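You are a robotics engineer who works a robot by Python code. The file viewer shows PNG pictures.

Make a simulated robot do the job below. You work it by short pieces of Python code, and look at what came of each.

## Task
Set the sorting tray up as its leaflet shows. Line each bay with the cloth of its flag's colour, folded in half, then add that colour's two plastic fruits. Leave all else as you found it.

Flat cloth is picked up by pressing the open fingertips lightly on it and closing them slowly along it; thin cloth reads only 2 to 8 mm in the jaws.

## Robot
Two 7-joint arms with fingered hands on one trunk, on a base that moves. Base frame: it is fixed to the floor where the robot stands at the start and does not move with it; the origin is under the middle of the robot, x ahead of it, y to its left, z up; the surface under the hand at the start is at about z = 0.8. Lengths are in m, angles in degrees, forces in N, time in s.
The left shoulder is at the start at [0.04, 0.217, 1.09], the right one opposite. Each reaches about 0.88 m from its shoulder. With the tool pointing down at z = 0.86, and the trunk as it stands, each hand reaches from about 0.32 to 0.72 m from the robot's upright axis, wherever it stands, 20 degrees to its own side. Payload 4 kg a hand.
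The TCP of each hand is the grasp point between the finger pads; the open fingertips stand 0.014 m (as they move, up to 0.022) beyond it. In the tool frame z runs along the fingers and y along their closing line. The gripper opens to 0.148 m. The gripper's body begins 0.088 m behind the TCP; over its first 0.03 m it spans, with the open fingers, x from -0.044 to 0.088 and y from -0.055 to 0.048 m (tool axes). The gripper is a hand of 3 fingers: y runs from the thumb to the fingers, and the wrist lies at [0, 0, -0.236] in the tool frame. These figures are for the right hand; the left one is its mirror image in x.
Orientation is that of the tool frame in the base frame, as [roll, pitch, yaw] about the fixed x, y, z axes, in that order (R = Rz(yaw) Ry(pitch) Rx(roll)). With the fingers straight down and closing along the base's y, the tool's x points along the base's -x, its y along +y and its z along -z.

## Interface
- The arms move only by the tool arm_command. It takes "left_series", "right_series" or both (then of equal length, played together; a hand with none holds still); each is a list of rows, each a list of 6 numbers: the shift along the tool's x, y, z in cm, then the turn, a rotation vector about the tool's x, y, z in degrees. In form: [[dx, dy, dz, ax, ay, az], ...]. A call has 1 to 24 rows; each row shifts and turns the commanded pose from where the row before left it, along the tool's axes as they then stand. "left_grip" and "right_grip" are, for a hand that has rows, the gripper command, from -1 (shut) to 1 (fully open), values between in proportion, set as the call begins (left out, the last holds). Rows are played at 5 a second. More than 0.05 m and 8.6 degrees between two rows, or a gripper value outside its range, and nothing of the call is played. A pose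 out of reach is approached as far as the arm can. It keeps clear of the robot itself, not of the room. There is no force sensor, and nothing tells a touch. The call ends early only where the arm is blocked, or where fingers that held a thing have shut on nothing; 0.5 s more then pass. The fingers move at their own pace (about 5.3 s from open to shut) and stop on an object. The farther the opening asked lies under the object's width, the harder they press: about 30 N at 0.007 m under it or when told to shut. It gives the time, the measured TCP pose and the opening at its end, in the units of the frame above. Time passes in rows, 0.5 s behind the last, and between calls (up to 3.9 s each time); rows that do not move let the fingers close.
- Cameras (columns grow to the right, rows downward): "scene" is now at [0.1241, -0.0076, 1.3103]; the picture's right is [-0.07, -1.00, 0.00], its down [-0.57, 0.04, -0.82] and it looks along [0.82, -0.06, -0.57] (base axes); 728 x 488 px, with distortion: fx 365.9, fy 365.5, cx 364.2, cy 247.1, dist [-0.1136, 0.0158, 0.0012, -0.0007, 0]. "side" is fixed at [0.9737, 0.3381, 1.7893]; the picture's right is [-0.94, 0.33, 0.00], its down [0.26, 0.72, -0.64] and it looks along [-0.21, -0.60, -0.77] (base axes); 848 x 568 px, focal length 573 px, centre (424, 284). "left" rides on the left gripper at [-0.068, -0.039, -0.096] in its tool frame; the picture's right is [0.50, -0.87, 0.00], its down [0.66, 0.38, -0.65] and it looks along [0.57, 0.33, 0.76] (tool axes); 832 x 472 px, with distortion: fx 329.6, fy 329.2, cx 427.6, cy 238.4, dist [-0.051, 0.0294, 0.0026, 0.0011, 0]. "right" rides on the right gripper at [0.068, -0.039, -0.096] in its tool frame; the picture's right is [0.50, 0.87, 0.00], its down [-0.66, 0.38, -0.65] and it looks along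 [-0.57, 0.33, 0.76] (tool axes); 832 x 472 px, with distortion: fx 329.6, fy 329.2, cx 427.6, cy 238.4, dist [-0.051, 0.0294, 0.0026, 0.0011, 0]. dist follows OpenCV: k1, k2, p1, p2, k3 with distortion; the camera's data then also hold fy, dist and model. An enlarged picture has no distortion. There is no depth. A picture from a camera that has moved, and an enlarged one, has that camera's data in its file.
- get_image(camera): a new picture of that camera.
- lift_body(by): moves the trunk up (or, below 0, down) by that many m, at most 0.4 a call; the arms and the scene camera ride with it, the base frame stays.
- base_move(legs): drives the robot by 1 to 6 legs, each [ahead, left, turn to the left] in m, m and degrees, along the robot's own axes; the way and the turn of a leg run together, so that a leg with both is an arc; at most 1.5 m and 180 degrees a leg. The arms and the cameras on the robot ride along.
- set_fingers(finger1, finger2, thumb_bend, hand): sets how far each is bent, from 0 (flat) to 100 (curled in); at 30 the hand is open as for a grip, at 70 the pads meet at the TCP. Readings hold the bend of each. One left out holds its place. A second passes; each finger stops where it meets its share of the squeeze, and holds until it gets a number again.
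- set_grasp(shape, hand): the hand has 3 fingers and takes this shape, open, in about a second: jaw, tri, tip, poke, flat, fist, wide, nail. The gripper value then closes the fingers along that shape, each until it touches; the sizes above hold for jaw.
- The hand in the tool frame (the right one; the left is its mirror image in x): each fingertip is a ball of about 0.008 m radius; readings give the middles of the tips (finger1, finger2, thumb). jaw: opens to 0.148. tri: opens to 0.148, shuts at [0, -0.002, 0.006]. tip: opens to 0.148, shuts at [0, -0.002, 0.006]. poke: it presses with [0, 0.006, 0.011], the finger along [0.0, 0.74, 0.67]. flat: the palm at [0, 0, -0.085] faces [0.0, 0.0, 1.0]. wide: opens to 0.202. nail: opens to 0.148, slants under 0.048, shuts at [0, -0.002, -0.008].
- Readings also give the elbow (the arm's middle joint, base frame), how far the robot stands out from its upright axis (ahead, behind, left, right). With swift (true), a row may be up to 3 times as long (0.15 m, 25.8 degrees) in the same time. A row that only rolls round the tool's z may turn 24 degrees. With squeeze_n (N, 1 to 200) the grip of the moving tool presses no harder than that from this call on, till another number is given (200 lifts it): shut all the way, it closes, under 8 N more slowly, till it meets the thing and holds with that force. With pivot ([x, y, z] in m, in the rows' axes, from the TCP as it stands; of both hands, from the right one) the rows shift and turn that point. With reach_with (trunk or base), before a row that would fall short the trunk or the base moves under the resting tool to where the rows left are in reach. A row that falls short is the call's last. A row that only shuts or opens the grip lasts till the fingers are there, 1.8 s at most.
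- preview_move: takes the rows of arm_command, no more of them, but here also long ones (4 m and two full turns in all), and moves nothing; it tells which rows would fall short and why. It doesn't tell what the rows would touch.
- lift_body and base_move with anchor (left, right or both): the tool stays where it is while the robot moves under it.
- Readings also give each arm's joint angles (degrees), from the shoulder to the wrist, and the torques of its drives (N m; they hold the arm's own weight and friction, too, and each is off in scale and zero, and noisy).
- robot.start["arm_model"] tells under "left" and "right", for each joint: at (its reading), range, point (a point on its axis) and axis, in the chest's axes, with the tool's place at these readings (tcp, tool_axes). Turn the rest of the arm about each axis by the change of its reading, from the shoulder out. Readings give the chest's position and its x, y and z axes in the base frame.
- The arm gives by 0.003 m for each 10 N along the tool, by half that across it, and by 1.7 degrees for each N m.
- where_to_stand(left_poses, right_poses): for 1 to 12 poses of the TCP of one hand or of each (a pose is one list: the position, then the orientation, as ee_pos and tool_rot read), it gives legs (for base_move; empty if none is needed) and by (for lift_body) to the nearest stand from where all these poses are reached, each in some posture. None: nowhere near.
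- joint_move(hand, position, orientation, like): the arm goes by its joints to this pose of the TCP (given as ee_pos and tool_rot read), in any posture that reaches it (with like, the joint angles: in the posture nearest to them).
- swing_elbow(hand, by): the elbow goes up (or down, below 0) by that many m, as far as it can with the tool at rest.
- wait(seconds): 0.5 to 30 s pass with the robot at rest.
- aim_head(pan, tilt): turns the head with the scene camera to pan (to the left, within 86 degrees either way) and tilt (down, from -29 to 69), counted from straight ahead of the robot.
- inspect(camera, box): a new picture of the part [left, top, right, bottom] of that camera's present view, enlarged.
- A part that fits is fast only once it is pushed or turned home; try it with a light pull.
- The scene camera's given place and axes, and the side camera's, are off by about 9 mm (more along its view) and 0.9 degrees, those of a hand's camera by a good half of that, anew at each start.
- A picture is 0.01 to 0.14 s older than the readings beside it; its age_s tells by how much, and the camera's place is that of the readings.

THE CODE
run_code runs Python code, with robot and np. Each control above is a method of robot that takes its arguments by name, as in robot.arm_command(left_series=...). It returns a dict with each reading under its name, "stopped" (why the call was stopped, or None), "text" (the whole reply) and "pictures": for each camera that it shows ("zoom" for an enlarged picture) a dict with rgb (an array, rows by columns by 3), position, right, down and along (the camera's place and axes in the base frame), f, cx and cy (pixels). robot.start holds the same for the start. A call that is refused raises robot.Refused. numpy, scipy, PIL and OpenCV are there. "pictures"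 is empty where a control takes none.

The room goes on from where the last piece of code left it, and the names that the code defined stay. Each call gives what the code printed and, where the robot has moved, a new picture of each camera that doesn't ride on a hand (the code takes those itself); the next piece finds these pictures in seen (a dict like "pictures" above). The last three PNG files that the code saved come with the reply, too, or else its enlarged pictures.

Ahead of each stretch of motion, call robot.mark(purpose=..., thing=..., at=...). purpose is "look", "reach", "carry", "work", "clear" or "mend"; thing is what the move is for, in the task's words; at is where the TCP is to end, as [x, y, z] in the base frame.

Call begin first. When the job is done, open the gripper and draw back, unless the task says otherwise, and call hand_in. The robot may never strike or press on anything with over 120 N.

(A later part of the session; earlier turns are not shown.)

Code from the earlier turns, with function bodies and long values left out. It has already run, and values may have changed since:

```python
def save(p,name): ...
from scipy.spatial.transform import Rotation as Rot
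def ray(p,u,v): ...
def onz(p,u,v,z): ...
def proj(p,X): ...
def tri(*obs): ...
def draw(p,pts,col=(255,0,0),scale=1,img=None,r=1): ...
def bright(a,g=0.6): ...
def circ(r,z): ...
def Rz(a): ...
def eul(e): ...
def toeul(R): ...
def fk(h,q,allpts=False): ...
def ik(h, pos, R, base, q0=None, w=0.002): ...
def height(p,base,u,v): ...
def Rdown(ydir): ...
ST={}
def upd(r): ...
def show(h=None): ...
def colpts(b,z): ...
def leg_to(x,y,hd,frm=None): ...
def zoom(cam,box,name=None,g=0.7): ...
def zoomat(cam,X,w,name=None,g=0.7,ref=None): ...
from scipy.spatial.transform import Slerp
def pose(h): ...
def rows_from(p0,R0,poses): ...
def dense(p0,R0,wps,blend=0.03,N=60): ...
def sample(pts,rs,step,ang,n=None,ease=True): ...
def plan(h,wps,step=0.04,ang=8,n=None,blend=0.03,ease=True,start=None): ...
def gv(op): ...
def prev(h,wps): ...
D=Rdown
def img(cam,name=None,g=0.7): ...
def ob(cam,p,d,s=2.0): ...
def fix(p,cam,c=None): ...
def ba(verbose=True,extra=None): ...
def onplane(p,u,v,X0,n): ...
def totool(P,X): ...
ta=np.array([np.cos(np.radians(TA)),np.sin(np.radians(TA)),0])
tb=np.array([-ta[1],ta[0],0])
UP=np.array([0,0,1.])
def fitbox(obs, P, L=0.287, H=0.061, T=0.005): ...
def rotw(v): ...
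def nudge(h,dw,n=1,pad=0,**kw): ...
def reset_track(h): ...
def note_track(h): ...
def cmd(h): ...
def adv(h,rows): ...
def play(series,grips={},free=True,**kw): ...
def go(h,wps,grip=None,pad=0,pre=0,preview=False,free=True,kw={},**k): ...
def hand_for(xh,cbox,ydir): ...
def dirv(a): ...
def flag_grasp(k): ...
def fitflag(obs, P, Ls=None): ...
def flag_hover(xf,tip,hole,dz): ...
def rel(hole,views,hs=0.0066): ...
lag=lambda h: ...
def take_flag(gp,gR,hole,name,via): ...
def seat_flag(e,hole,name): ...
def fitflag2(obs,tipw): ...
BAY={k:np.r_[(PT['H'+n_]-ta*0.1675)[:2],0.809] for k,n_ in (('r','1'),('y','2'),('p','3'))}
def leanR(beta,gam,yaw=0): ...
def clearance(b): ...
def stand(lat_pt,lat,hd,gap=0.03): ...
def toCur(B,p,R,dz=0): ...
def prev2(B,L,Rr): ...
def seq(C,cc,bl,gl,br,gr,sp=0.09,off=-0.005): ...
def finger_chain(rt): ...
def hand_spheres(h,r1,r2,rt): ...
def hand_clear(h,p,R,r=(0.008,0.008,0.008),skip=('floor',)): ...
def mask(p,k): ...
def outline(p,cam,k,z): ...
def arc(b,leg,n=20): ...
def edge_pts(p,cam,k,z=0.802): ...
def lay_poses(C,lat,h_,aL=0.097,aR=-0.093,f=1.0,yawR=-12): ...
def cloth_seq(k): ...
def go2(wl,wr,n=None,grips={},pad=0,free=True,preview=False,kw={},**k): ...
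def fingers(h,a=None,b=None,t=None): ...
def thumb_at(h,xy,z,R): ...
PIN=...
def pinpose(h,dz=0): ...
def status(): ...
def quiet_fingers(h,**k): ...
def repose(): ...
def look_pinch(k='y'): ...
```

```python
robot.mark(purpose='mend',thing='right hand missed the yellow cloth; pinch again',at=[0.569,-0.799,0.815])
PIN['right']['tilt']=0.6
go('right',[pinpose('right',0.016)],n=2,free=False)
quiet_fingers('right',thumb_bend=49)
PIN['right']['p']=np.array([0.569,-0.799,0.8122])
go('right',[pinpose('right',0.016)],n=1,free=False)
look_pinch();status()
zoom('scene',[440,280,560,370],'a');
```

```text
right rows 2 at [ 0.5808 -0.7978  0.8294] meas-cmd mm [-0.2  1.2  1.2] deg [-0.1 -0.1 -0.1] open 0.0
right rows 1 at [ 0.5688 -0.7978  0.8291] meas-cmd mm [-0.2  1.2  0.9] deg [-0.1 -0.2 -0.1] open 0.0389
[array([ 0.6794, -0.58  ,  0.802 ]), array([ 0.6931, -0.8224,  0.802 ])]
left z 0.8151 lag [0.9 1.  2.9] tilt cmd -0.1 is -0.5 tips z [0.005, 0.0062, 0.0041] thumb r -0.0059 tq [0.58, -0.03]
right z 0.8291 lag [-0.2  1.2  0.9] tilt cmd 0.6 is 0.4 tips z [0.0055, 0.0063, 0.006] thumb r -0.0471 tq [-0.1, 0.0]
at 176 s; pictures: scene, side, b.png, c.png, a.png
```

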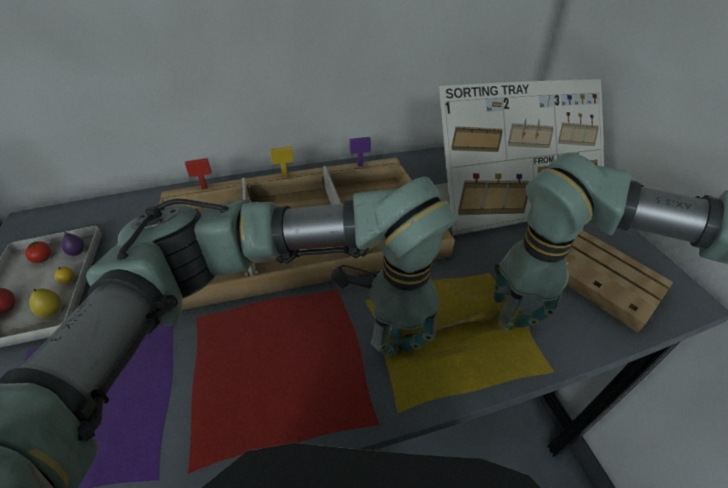

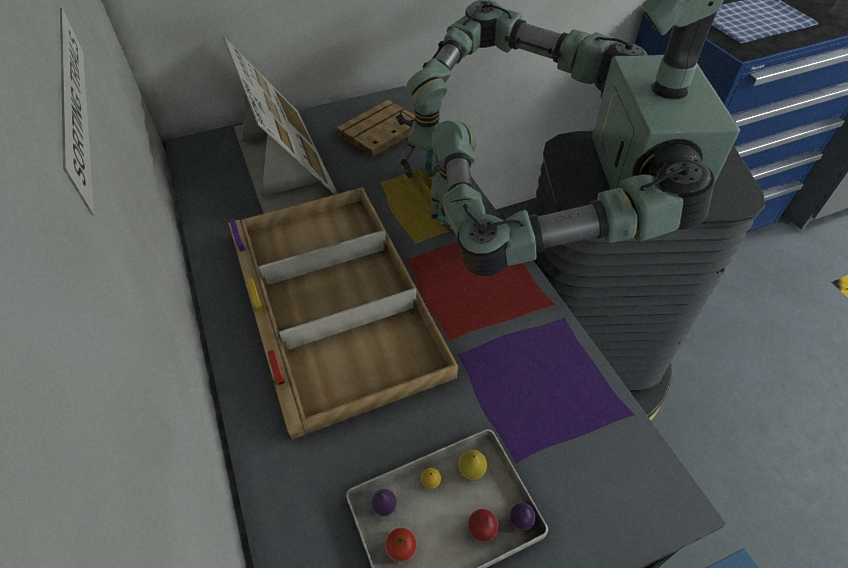

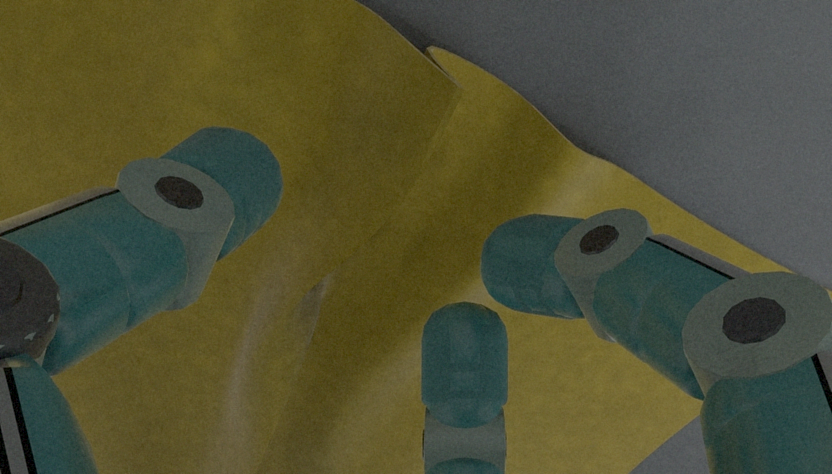

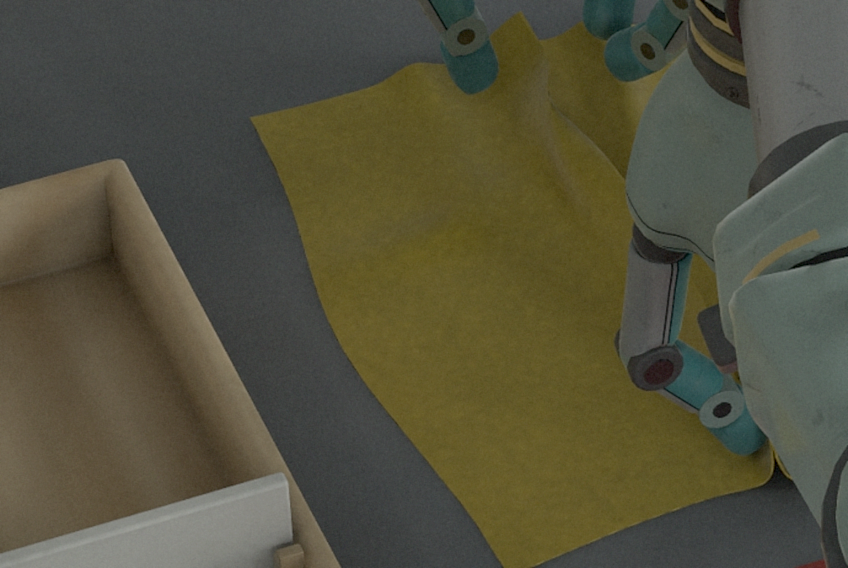

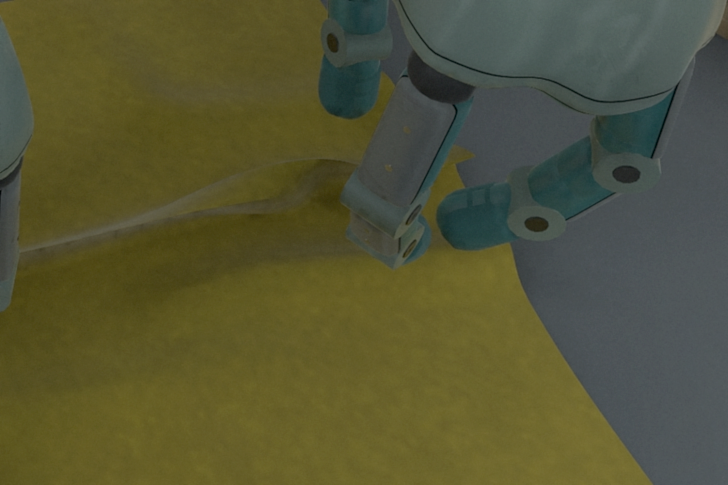

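```python
PIN['right']['tilt']=0.7
go('right',[pinpose('right')],n=3,free=False)
PIN['right']['zc']=pose('right')[0][2]
def st1(h):
    d=pose(h)[0]-cmd(h)[0];u=-dirv(PIN[h]['yd']);ax=dirv(PIN[h]['yd']-90);rv=np.degrees(Rot.from_matrix(pose(h)[1]@D(PIN[h]['yd']).T).as_rotvec())
    print(h,'z %.4f'%pose(h)[0][2],'drag lag %.1f'%(d@u*1000),'tilt cmd %.1f is %.1f'%(PIN[h]['tilt'],rv@ax),'thumb',ST[h+'_fingertips'][2],'tq',ST[h+'_joint torques'][4:6]);return d@u
st1('right')
robot.mark(purpose='work',thing='pinch the yellow cloth along its midline',at=[0.569,-0.799,0.815])
quiet_fingers('right',thumb_bend=55);st1('right')
look_pinch()
```

```text
right rows 3 at [ 0.5694 -0.7984  0.8151] meas-cmd mm [0.4 0.6 2.9] deg [-0.1 -0.3 -0.1] open 0.0387
right z 0.8151 drag lag 0.4 tilt cmd 0.7 is 0.4 thumb [-0.0006, -0.0471, 0.006] tq [-0.16, -0.19]
right z 0.8151 drag lag 1.4 tilt cmd 0.7 is 0.2 thumb [-0.0008, -0.0378, 0.0057] tq [0.09, 0.1]
[array([ 0.6793, -0.5799,  0.802 ]), array([ 0.6857, -0.8239,  0.802 ])]
at 177 s; pictures: scene, side, a.png, b.png, c.png
```

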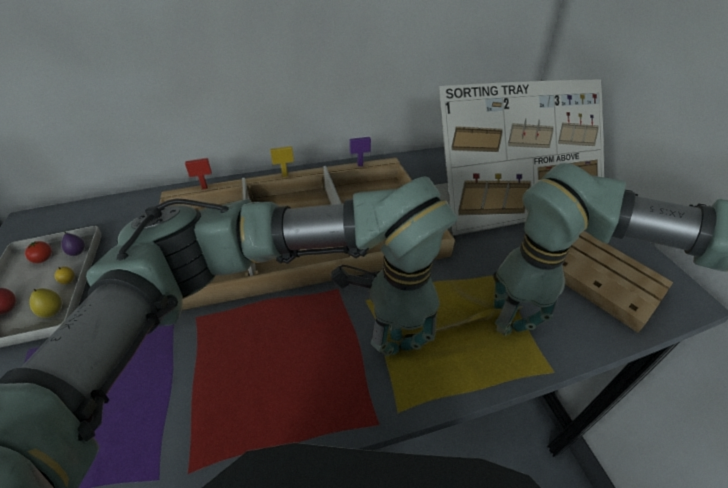

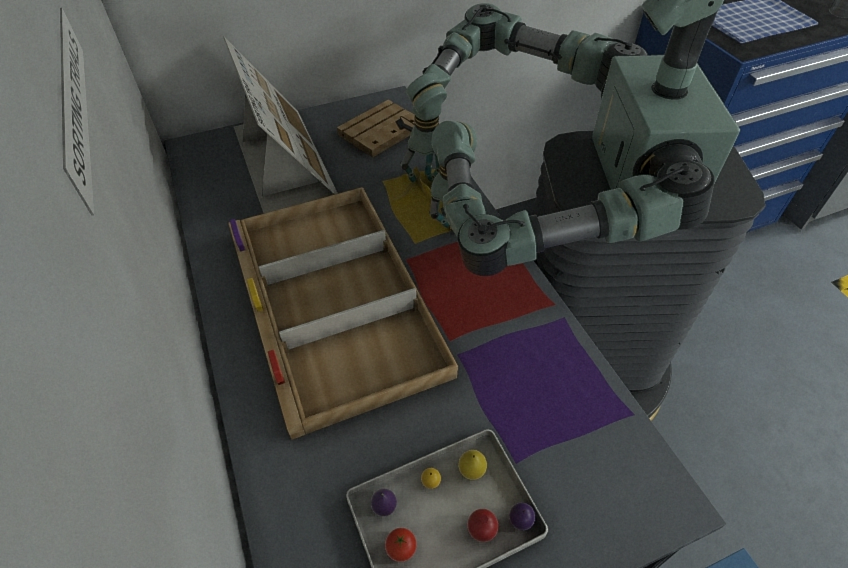

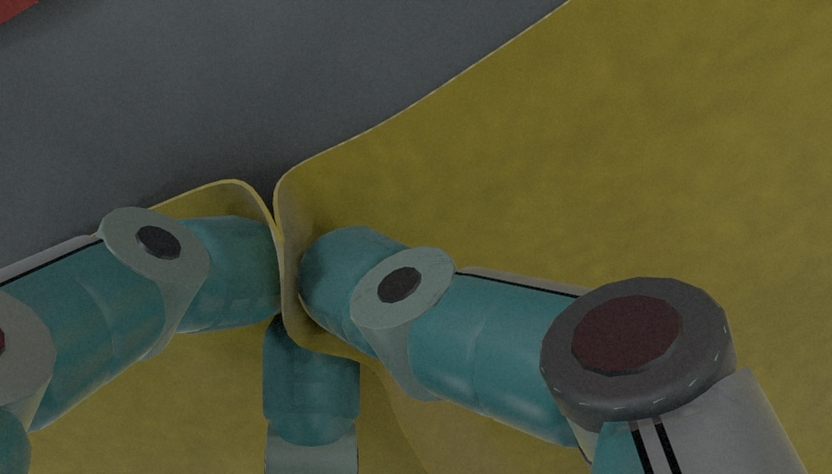

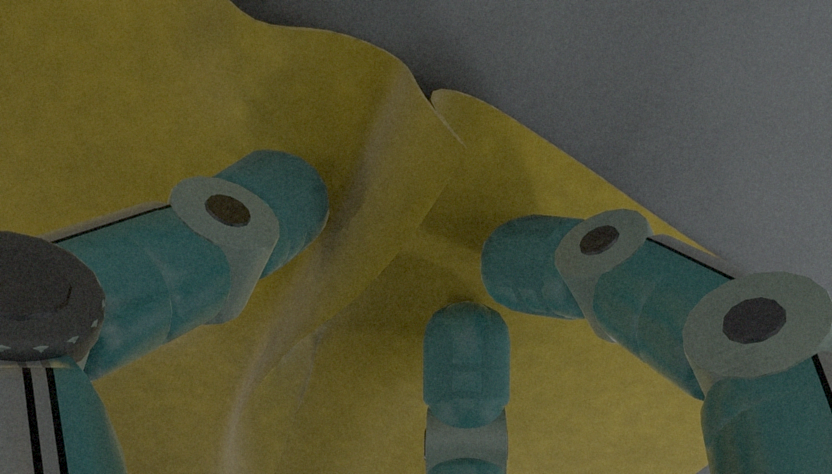

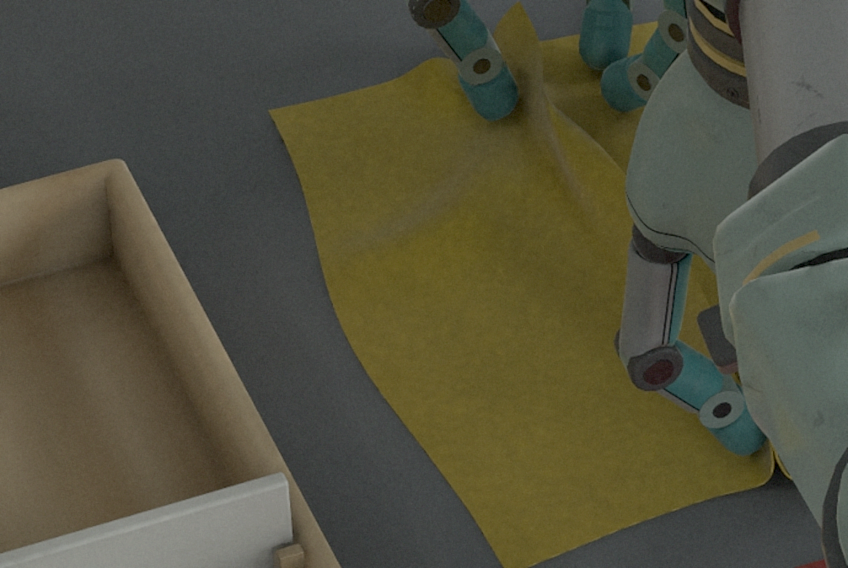

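```python
PIN['right']['tilt']=0.2;PIN['right']['p']=PIN['right']['p']+[0.006,0,0]
go('right',[pinpose('right')],n=2,free=False);st1('right')
quiet_fingers('right',thumb_bend=62);st1('right')
look_pinch()
```

```text
right rows 2 at [ 0.5735 -0.7978  0.8151] meas-cmd mm [-1.5  1.2  2.9] deg [-0.1  0.1 -0.2] open 0.0285
right z 0.8151 drag lag -1.5 tilt cmd 0.2 is 0.3 thumb [0.0003, -0.0356, 0.0065] tq [-0.43, -0.43]
right z 0.8156 drag lag 2.4 tilt cmd 0.2 is -0.4 thumb [-0.0003, -0.0259, 0.007] tq [0.43, 0.5]
[array([ 0.6797, -0.5801,  0.802 ]), array([ 0.6791, -0.8261,  0.802 ])]
at 180 s; pictures: scene, side, a.png, b.png, c.png
```

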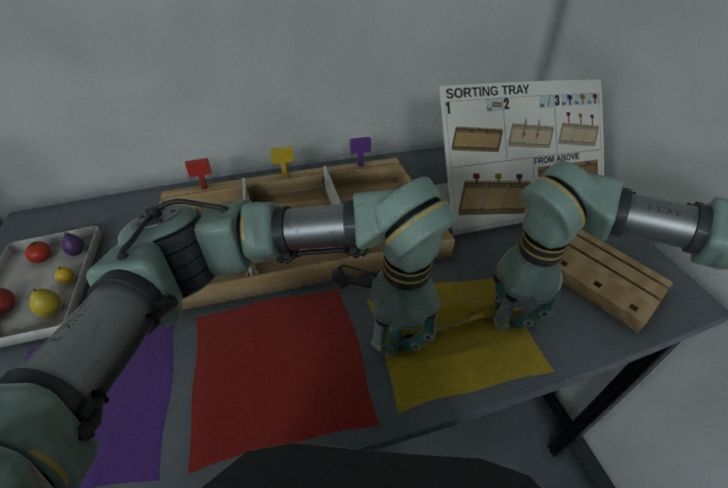

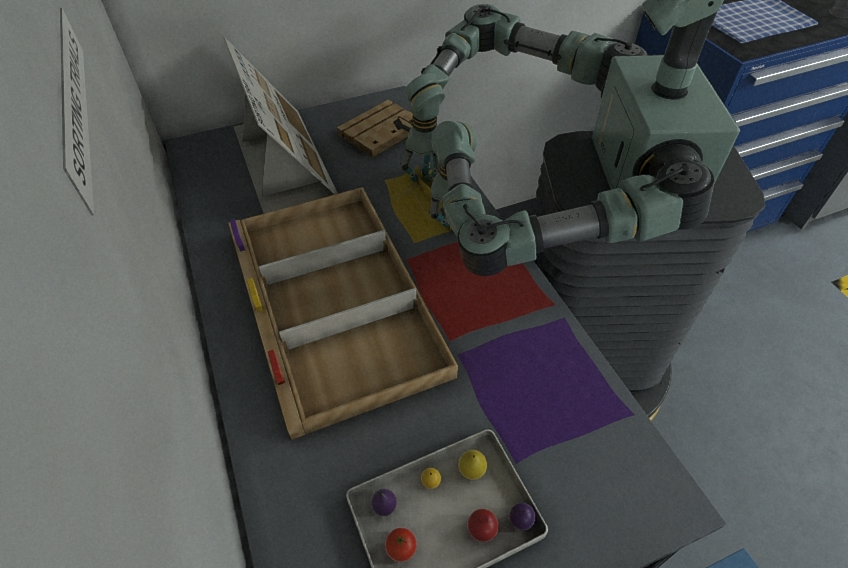

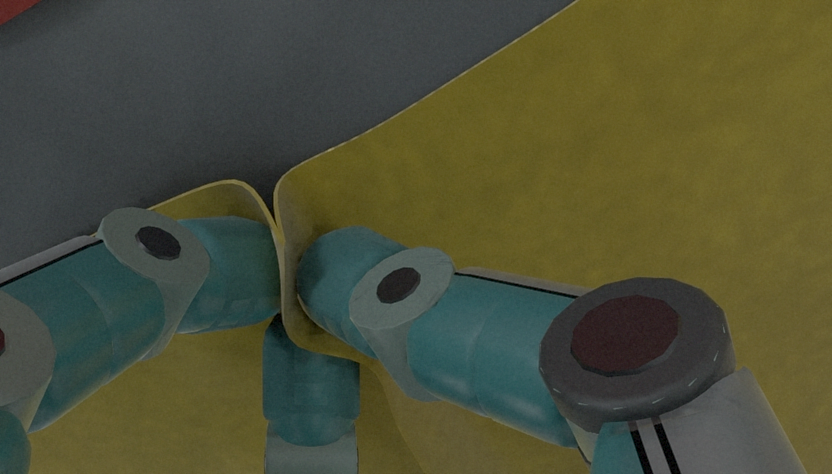

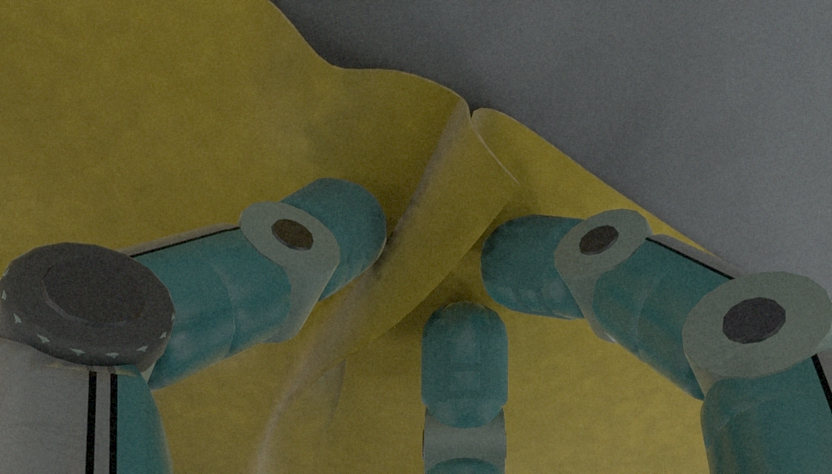

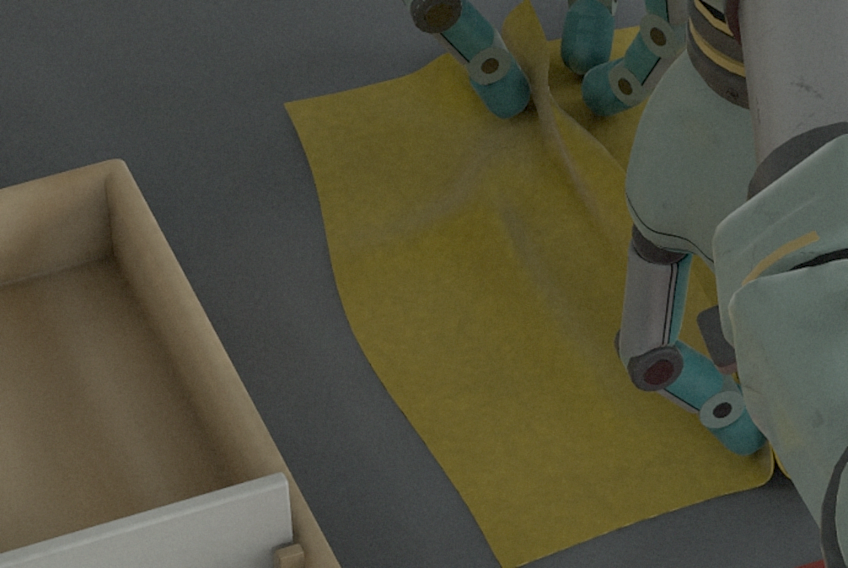

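```python
PIN['right']['tilt']=-0.9
go('right',[pinpose('right')],n=1,free=False);st1('right')
quiet_fingers('right',thumb_bend=75);st1('right');print(ST['right_fingertips'],ST['right_opening'])
look_pinch()
```

```text
right rows 1 at [ 0.5764 -0.7981  0.8151] meas-cmd mm [1.4 0.9 2.9] deg [-0.2 -0.3 -0.1] open 0.0174
right z 0.8151 drag lag 1.4 tilt cmd -0.9 is -1.2 thumb [0.0, -0.0247, 0.0061] tq [0.14, 0.18]
right z 0.8153 drag lag 1.5 tilt cmd -0.9 is -1.1 thumb [-0.0001, -0.006, 0.0047] tq [0.18, 0.22]
[[0.0103, 0.0066, 0.0067], [-0.0097, 0.0077, 0.0065], [-0.0001, -0.006, 0.0047]] 0.0014
[array([ 0.6824, -0.5889,  0.802 ]), array([ 0.6513, -0.834 ,  0.802 ])]
at 181 s; pictures: scene, side, a.png, b.png, c.png
```

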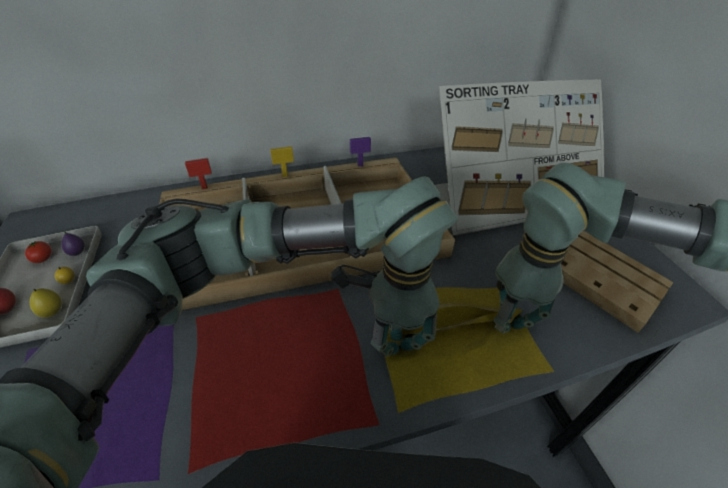

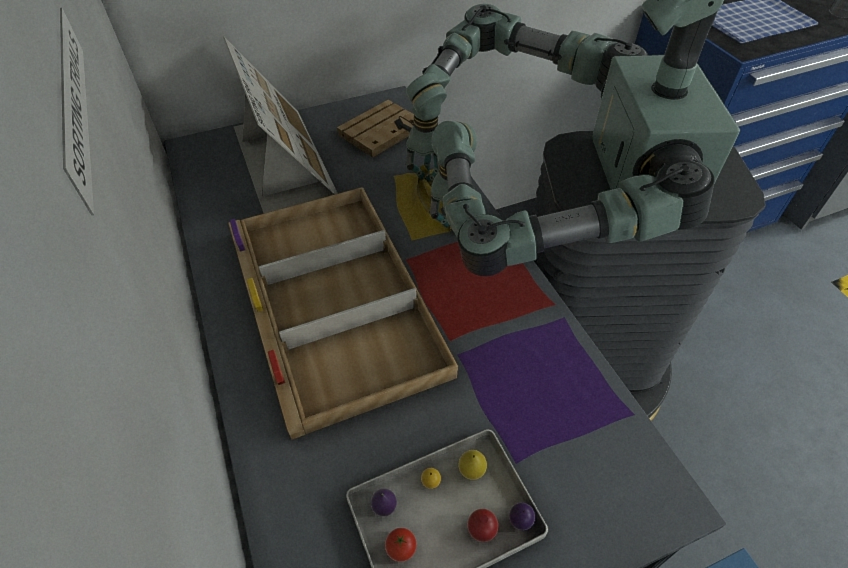

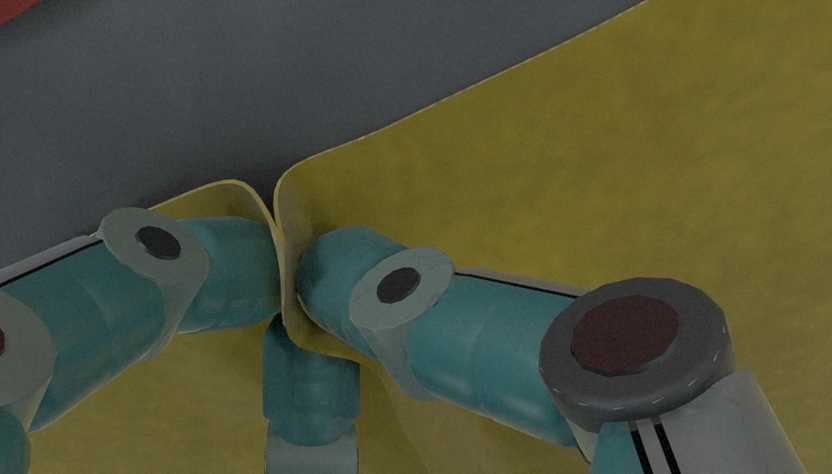

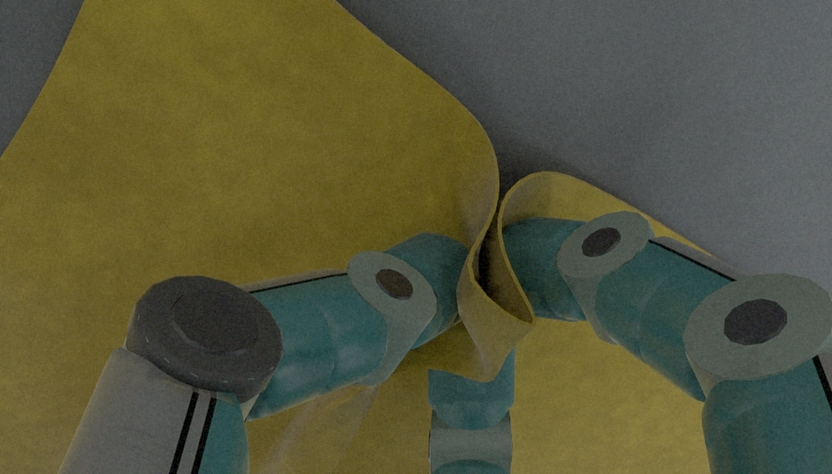

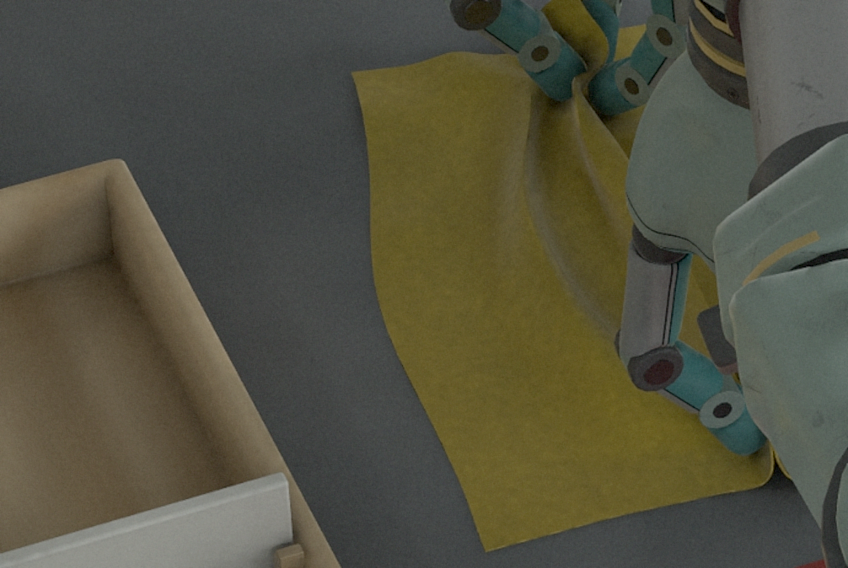

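```python
robot.mark(purpose='work',thing='lift the yellow cloth so that it folds in half',at=[0.58,-0.608,0.97])
pl=np.array([0.582,-0.606,0.965]);pr=np.array([0.582,-0.801,0.955])
go2([(pl,D(180))],[(pr,D(180))],step=0.018)
img('left','a');img('right','b');zoom('scene',[340,190,620,430],'c');
print(ST['left_opening'],ST['right_opening'])
```

```text
left rows 10 at [ 0.582  -0.6056  0.965 ] meas-cmd mm [0.  0.4 0. ] deg [-0.   0.2  0.2] open 0.0013
right rows 10 at [ 0.5823 -0.7999  0.9558] meas-cmd mm [0.3 1.1 0.8] deg [-0.3  0.1 -0.2] open 0.0013
0.0013 0.0013
at 184 s; pictures: scene, side, a.png, b.png, c.png
```

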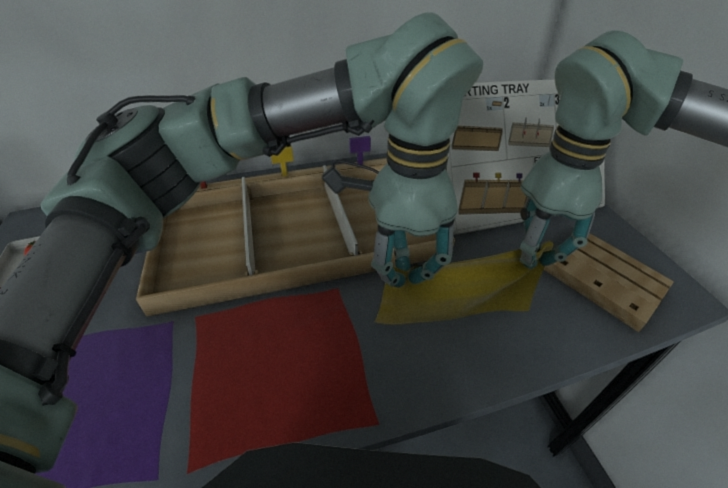

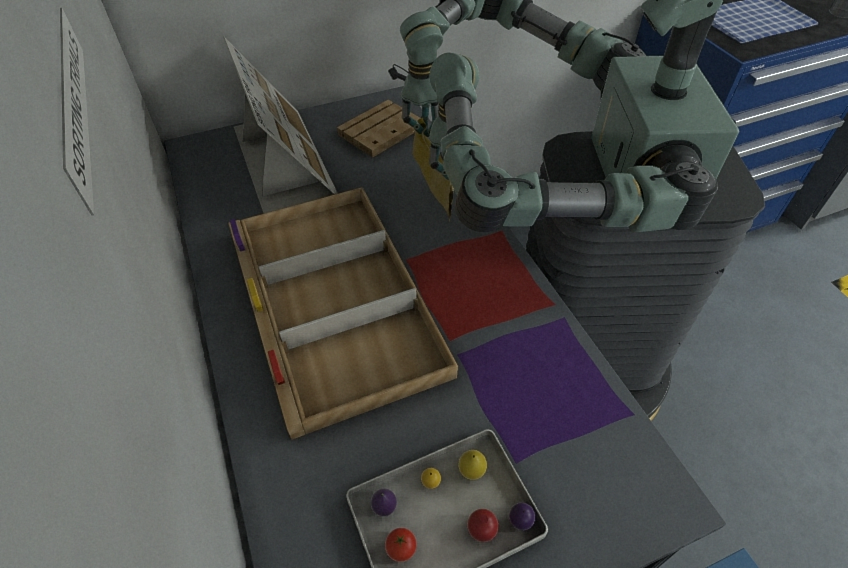

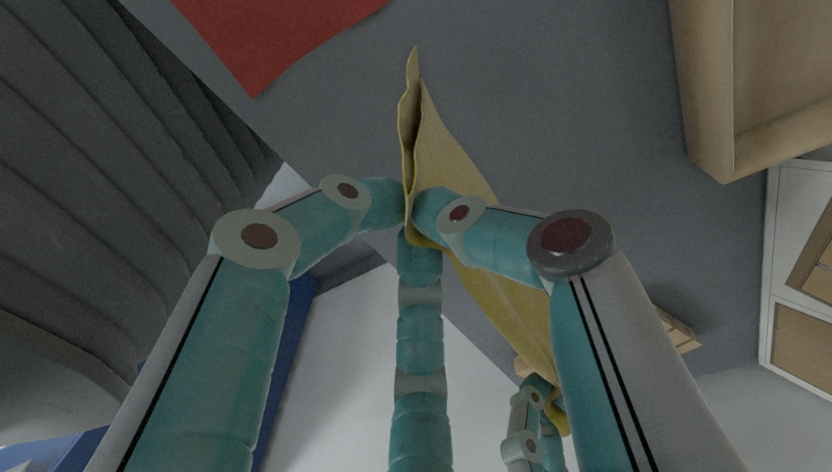

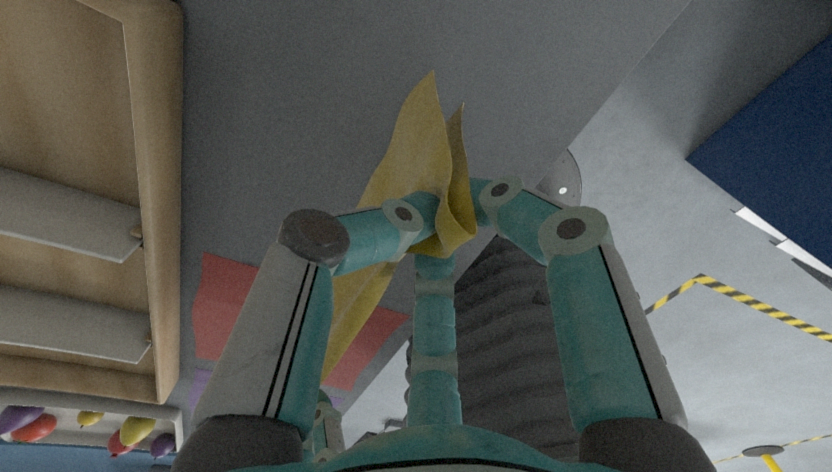

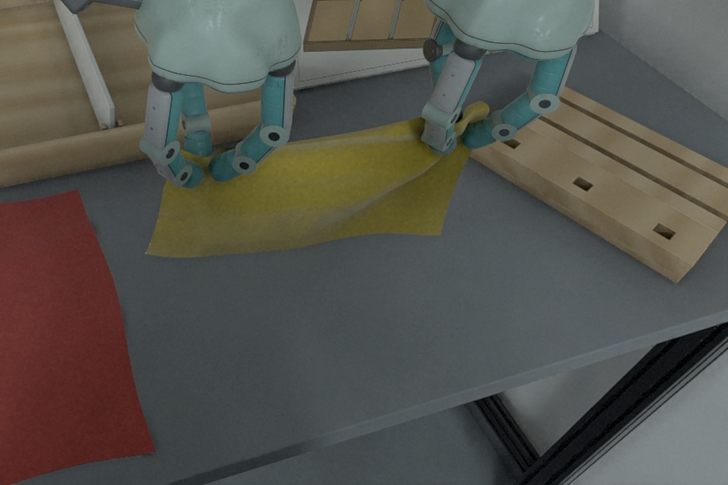

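```python
ZL=zoom('left',[350,30,480,260],'a');ZRr=zoom('right',[370,50,500,280],'b');ZS=zoom('scene',[340,190,620,430]);ZD=zoom('side',[385,105,485,230],'c')
Rr_=img('right');Lr_=img('left')
print(tri((fix(ZS,'scene'),441,235),(fix(Rr_,'right'),464,101)),tri((fix(ZS,'scene'),146,254),(fix(Lr_,'left'),415,45)))
```

```text
(array([ 0.5663, -0.8191,  0.8409]), [0.0009, 0.0009]) (array([ 0.595 , -0.5728,  0.8473]), [0.0013, 0.0013])
at 184 s; pictures: a.png, b.png, c.png
```

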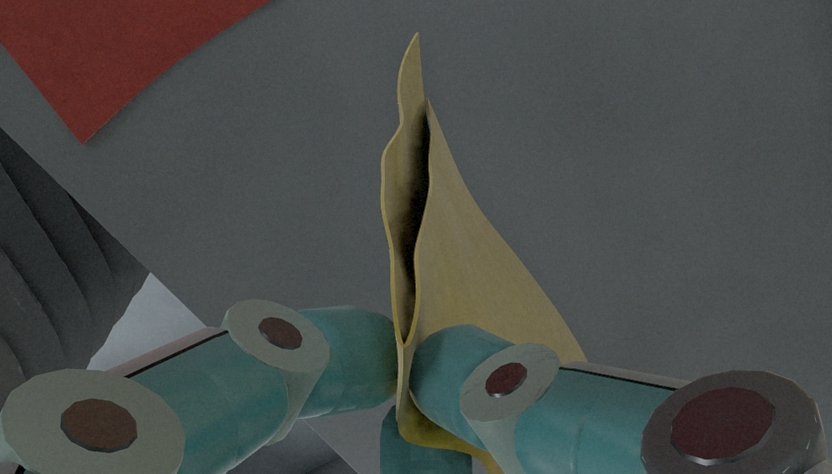

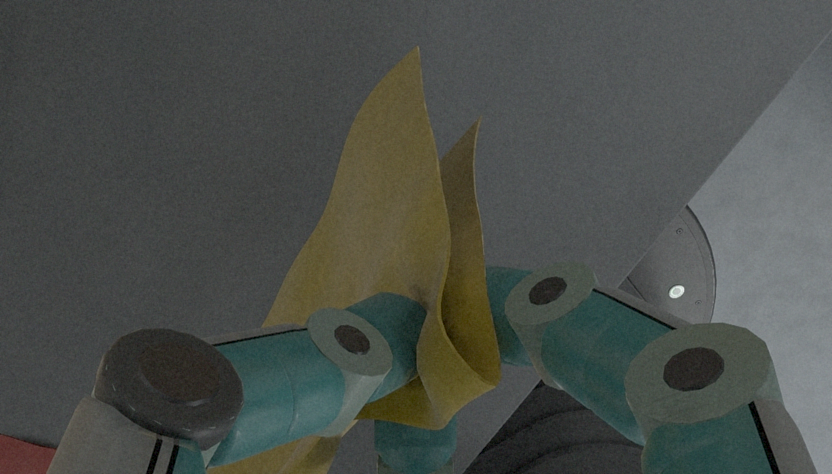

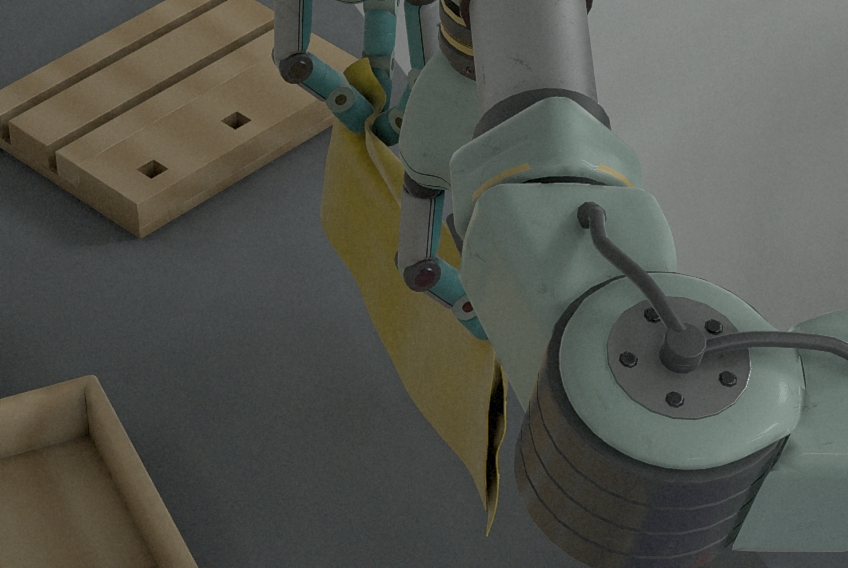

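```python
print(tri((fix(ZD,'side'),321,213),(fix(ZRr,'right'),418,46)),tri((fix(ZD,'side'),487,507),(fix(ZL,'left'),428,100)),tri((fix(ZD,'side'),488,537),(fix(ZL,'left'),417,32)))
def smooth(t): return t*t*(3-2*t)
def pair_carry(endL,endR,n,lift=0.04,preview=False):
    (a0,Ra0),(b0,Rb0)=cmd('left'),cmd('right');(a1,Ra1),(b1,Rb1)=endL,endR
    c0,c1=(a0+b0)/2,(a1+b1)/2;d0,d1=a0-b0,a1-b1
    an0,an1=np.arctan2(d0[1],d0[0]),np.arctan2(d1[1],d1[0]);l0,l1=np.linalg.norm(d0[:2]),np.linalg.norm(d1[:2])
    def rel(R,an): return Rz(-np.degrees(an))@R
    sa=Slerp([0,1],Rot.from_matrix([rel(Ra0,an0),rel(Ra1,an1)]));sb=Slerp([0,1],Rot.from_matrix([rel(Rb0,an0),rel(Rb1,an1)]))
    A=[];B_=[]
    for i in range(1,n+1):
        t=i/n;s=0.5*t+0.5*smooth(t);c=c0+(c1-c0)*s;c[2]=c0[2]+(c1[2]-c0[2])*min(1,smooth(min(1,t*3.5)))
        an=an0+(an1-an0)*s;l=l0+(l1-l0)*s;d=np.array([np.cos(an)*l,np.sin(an)*l,d0[2]+(d1[2]-d0[2])*s])
        A.append((c+d/2,Rz(np.degrees(an))@sa(s).as_matrix()));B_.append((c-d/2,Rz(np.degrees(an))@sb(s).as_matrix()))
    S={'left':rows_from(a0,Ra0,A),'right':rows_from(b0,Rb0,B_)}
    print('max step',max(np.linalg.norm(r[:3]) for s in S.values() for r in s),max(np.linalg.norm(r[3:]) for s in S.values() for r in s))
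    t=robot.preview_move(left_series=S['left'],right_series=S['right'])['text'];ok='every row is in reach' in t
    if preview or not ok: print(t);return
    play(S)
eL,eR=lay_poses(BAY['y'],-0.025,0.195,0.097,-0.096)
eR=(eR[0]-UP*0.005,eR[1])
robot.mark(purpose='carry',thing='yellow cloth to the middle bay',at=[float(x) for x in eL[0]])
pair_carry(eL,eR,20)
show()
img('left','a');img('right','b');zoomat('side',BAY['y']+UP*0.08,260,'c');
```

```text
(array([ 0.5972, -0.8308,  0.8696]), [0.0014, 0.0014]) (array([ 0.5901, -0.5863,  0.8544]), [0.0002, 0.0002]) (array([ 0.5952, -0.5713,  0.8482]), [0.0003, 0.0003])
max step 2.7315750111108428 6.246903444855859
left rows 20 at [ 0.9864 -0.4937  1.0034] meas-cmd mm [ 0.1  0.4 -0.6] deg [-0.16 -0.11 -0.02] open 0.0014
right rows 20 at [ 0.7935 -0.5042  0.9992] meas-cmd mm [-0.1  1.   0.2] deg [-0.17 -0.11  0.24] open 0.0013
t 189.5
robot x, y, heading [0.1602, -0.4576, -17.7]
chest position [0.1669, -0.4587, 1.0905]
left_ee_pos [0.9864, -0.4937, 1.0034]
left_tool_rot [-169.8, 34.1, -176.6]
left_opening 0.0014
left_joint angles [100.4, 16.8, -91.1, 40.9, -124.6, 79.4, -68.1]
left_elbow [0.624, -0.297, 1.155]
right_ee_pos [0.7935, -0.5042, 0.9992]
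right_tool_rot [175.7, 21.7, 171.6]
right_opening 0.0013
right_joint angles [101.5, -10.8, -82.6, 53.0, -131.3, 102.1, 112.4]
right_elbow [0.492, -0.688, 1.166]
at 190 s; pictures: scene, side, a.png, b.png, c.png
```

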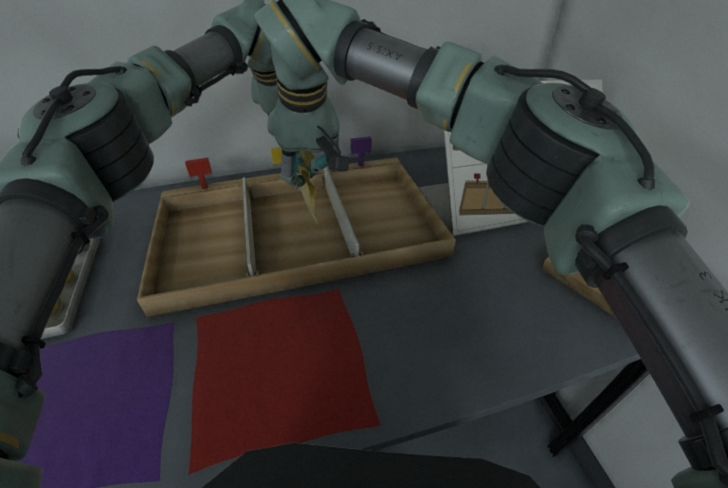

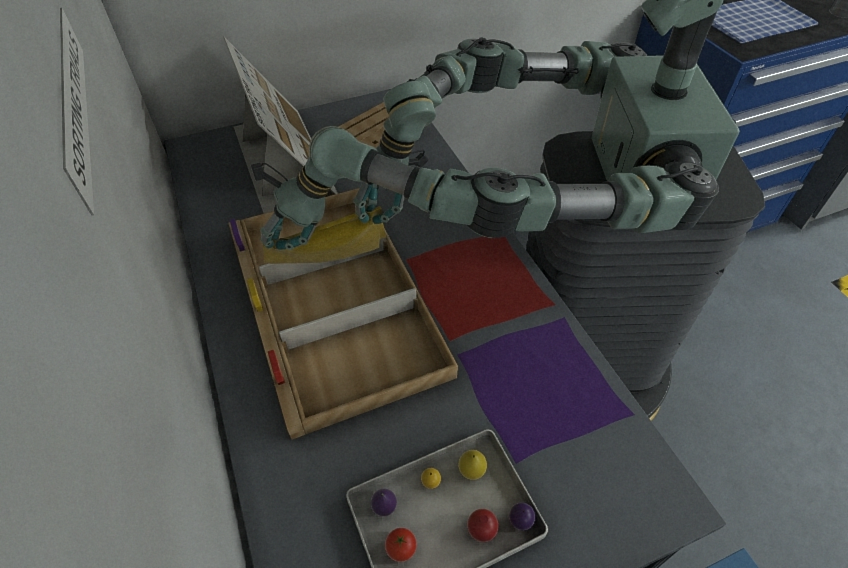

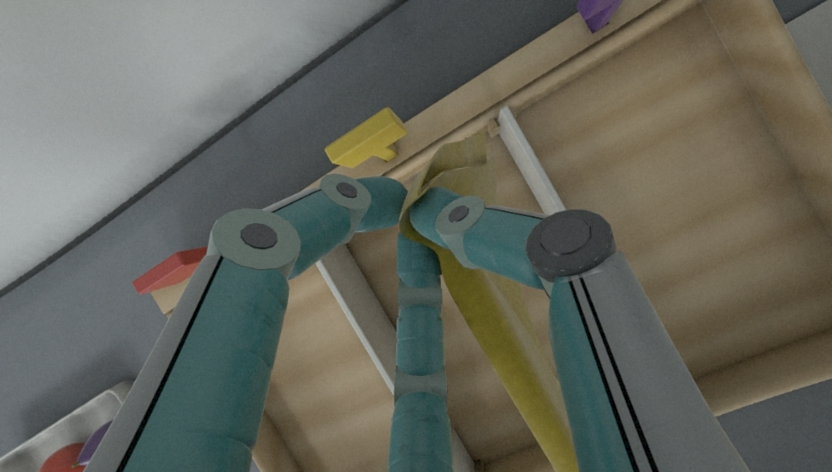

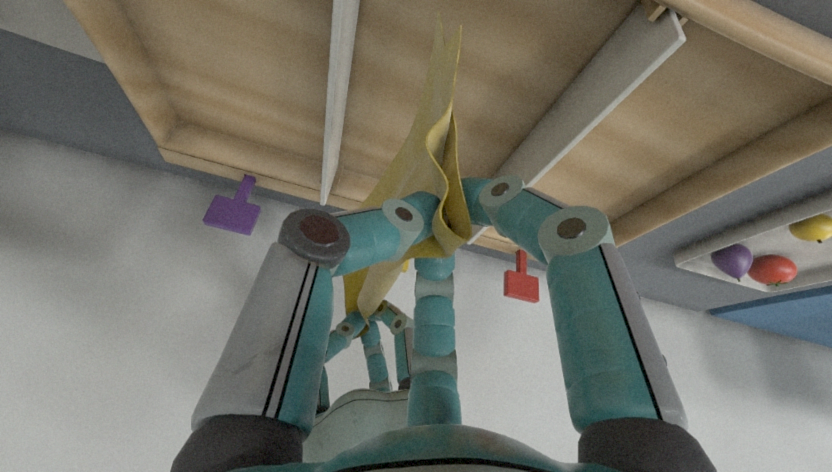

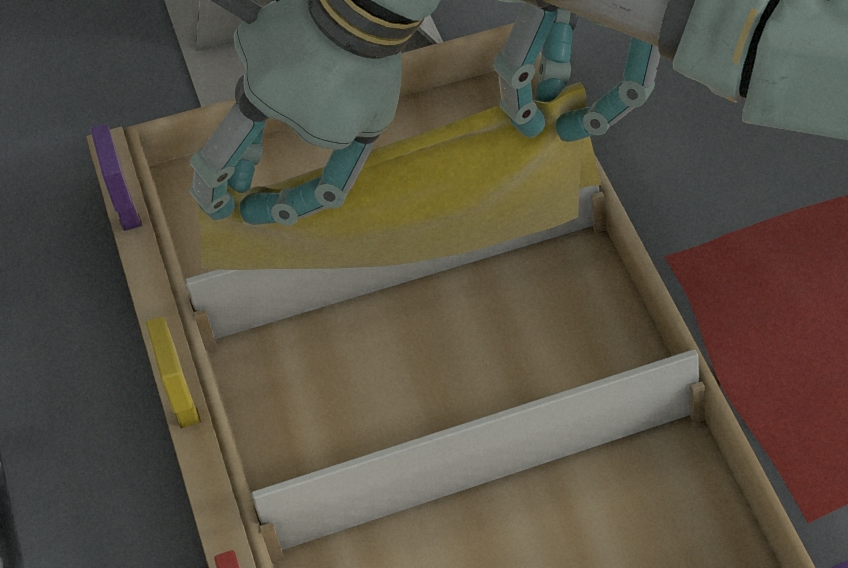

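```python
ZD=zoomat('side',BAY['y']+UP*0.08,260)
def bay_xy(X,k): d=np.array(X)-BAY[k];return np.array([d@ta,d@tb,d[2]]).round(3)
for uv in ((200,268),(300,269),(380,266),(480,247),(578,218)): print(bay_xy(onplane(fix(ZD,'side'),*uv,BAY['y']-tb*0.025,tb),'y'))
def lay_path(k,pts,n=None,aL=0.097,aR=-0.096,dR=-0.005,**kw):
    WL=[];WR=[]
    for lat,h_ in pts:
        a,b=lay_poses(BAY[k],lat,h_,aL,aR);WL.append(a);WR.append((b[0]+UP*dR,b[1]))
        print((lat,h_),hand_clear('left',*a,(0.012,)*3),hand_clear('right',*WR[-1],(0.012,)*3))
    go2(WL,WR,n=n,preview=True,**kw);return WL,WR
WL,WR=lay_path('y',[(-0.06,0.15),(-0.07,0.122),(-0.062,0.108),(-0.045,0.092)],step=0.014,blend=0.008)
```

```text
[ 0.133 -0.025  0.138]
[ 0.075 -0.025  0.113]
[ 0.026 -0.025  0.095]
[-0.04  -0.025  0.085]
[-0.107 -0.025  0.085]
(-0.06, 0.15) ('flag1', 65, 130) ('d2', 73, 128)
(-0.07, 0.122) ('d2', 48, 102) ('d2', 43, 100)
(-0.062, 0.108) ('d2', 39, 88) ('d2', 32, 86)
(-0.045, 0.092) ('d2', 34, 72) ('d2', 26, 70)
10 ['every row is in reach']
at 190 s; pictures: scene, side, 476_zoom.png
```

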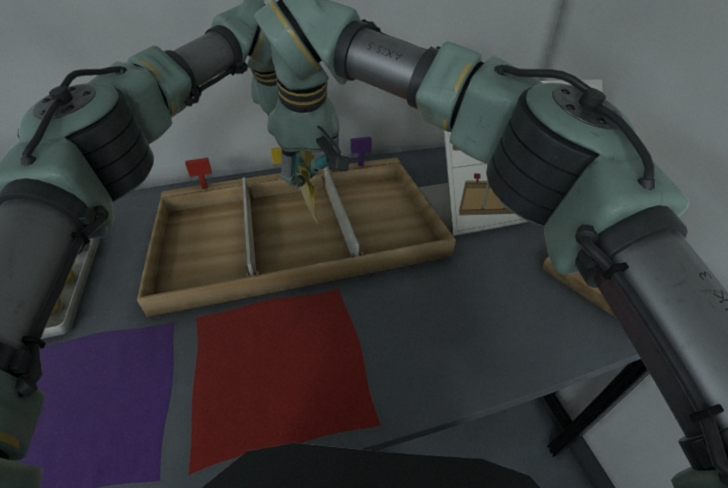

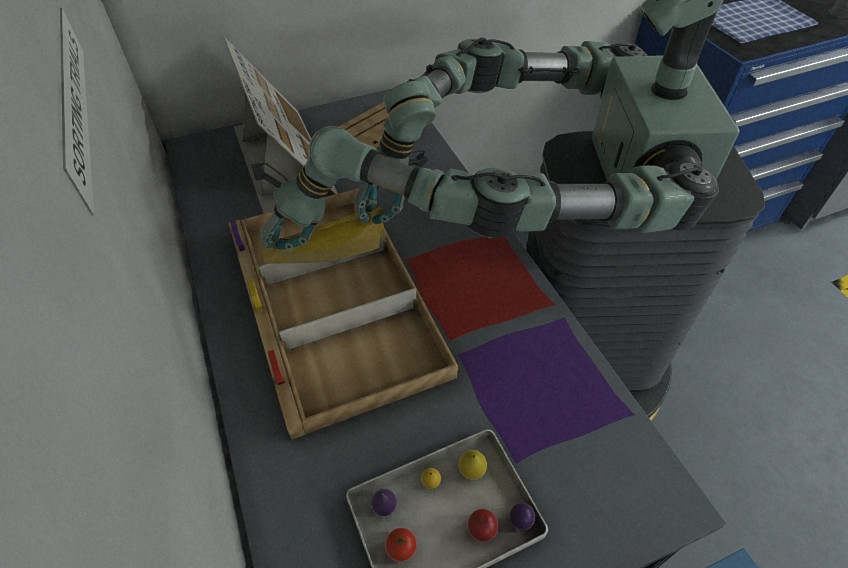

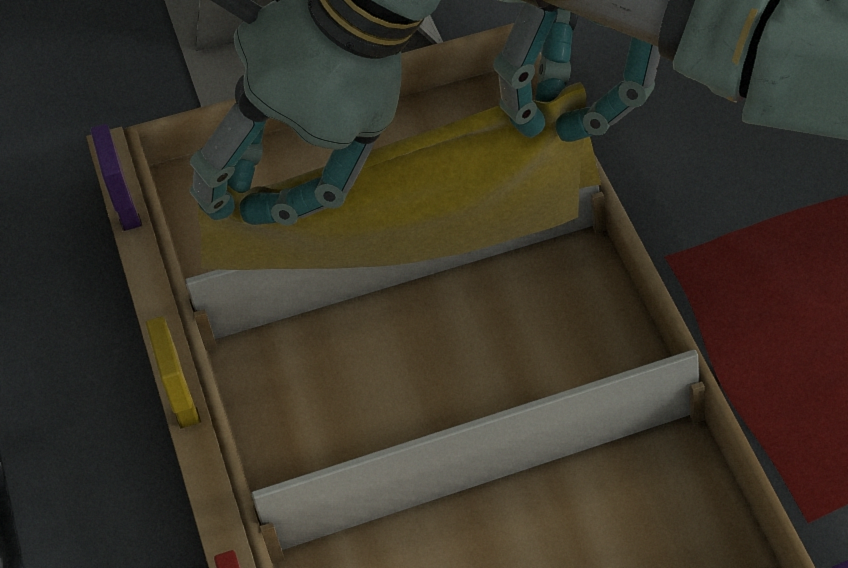

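```python
ZL=zoom('left',[390,100,560,240],'a');ZRr=zoom('right',[390,0,510,150],'b');ZS=zoom('scene',[270,140,350,240],'c')
```

```text
at 190 s; pictures: a.png, b.png, c.png
```

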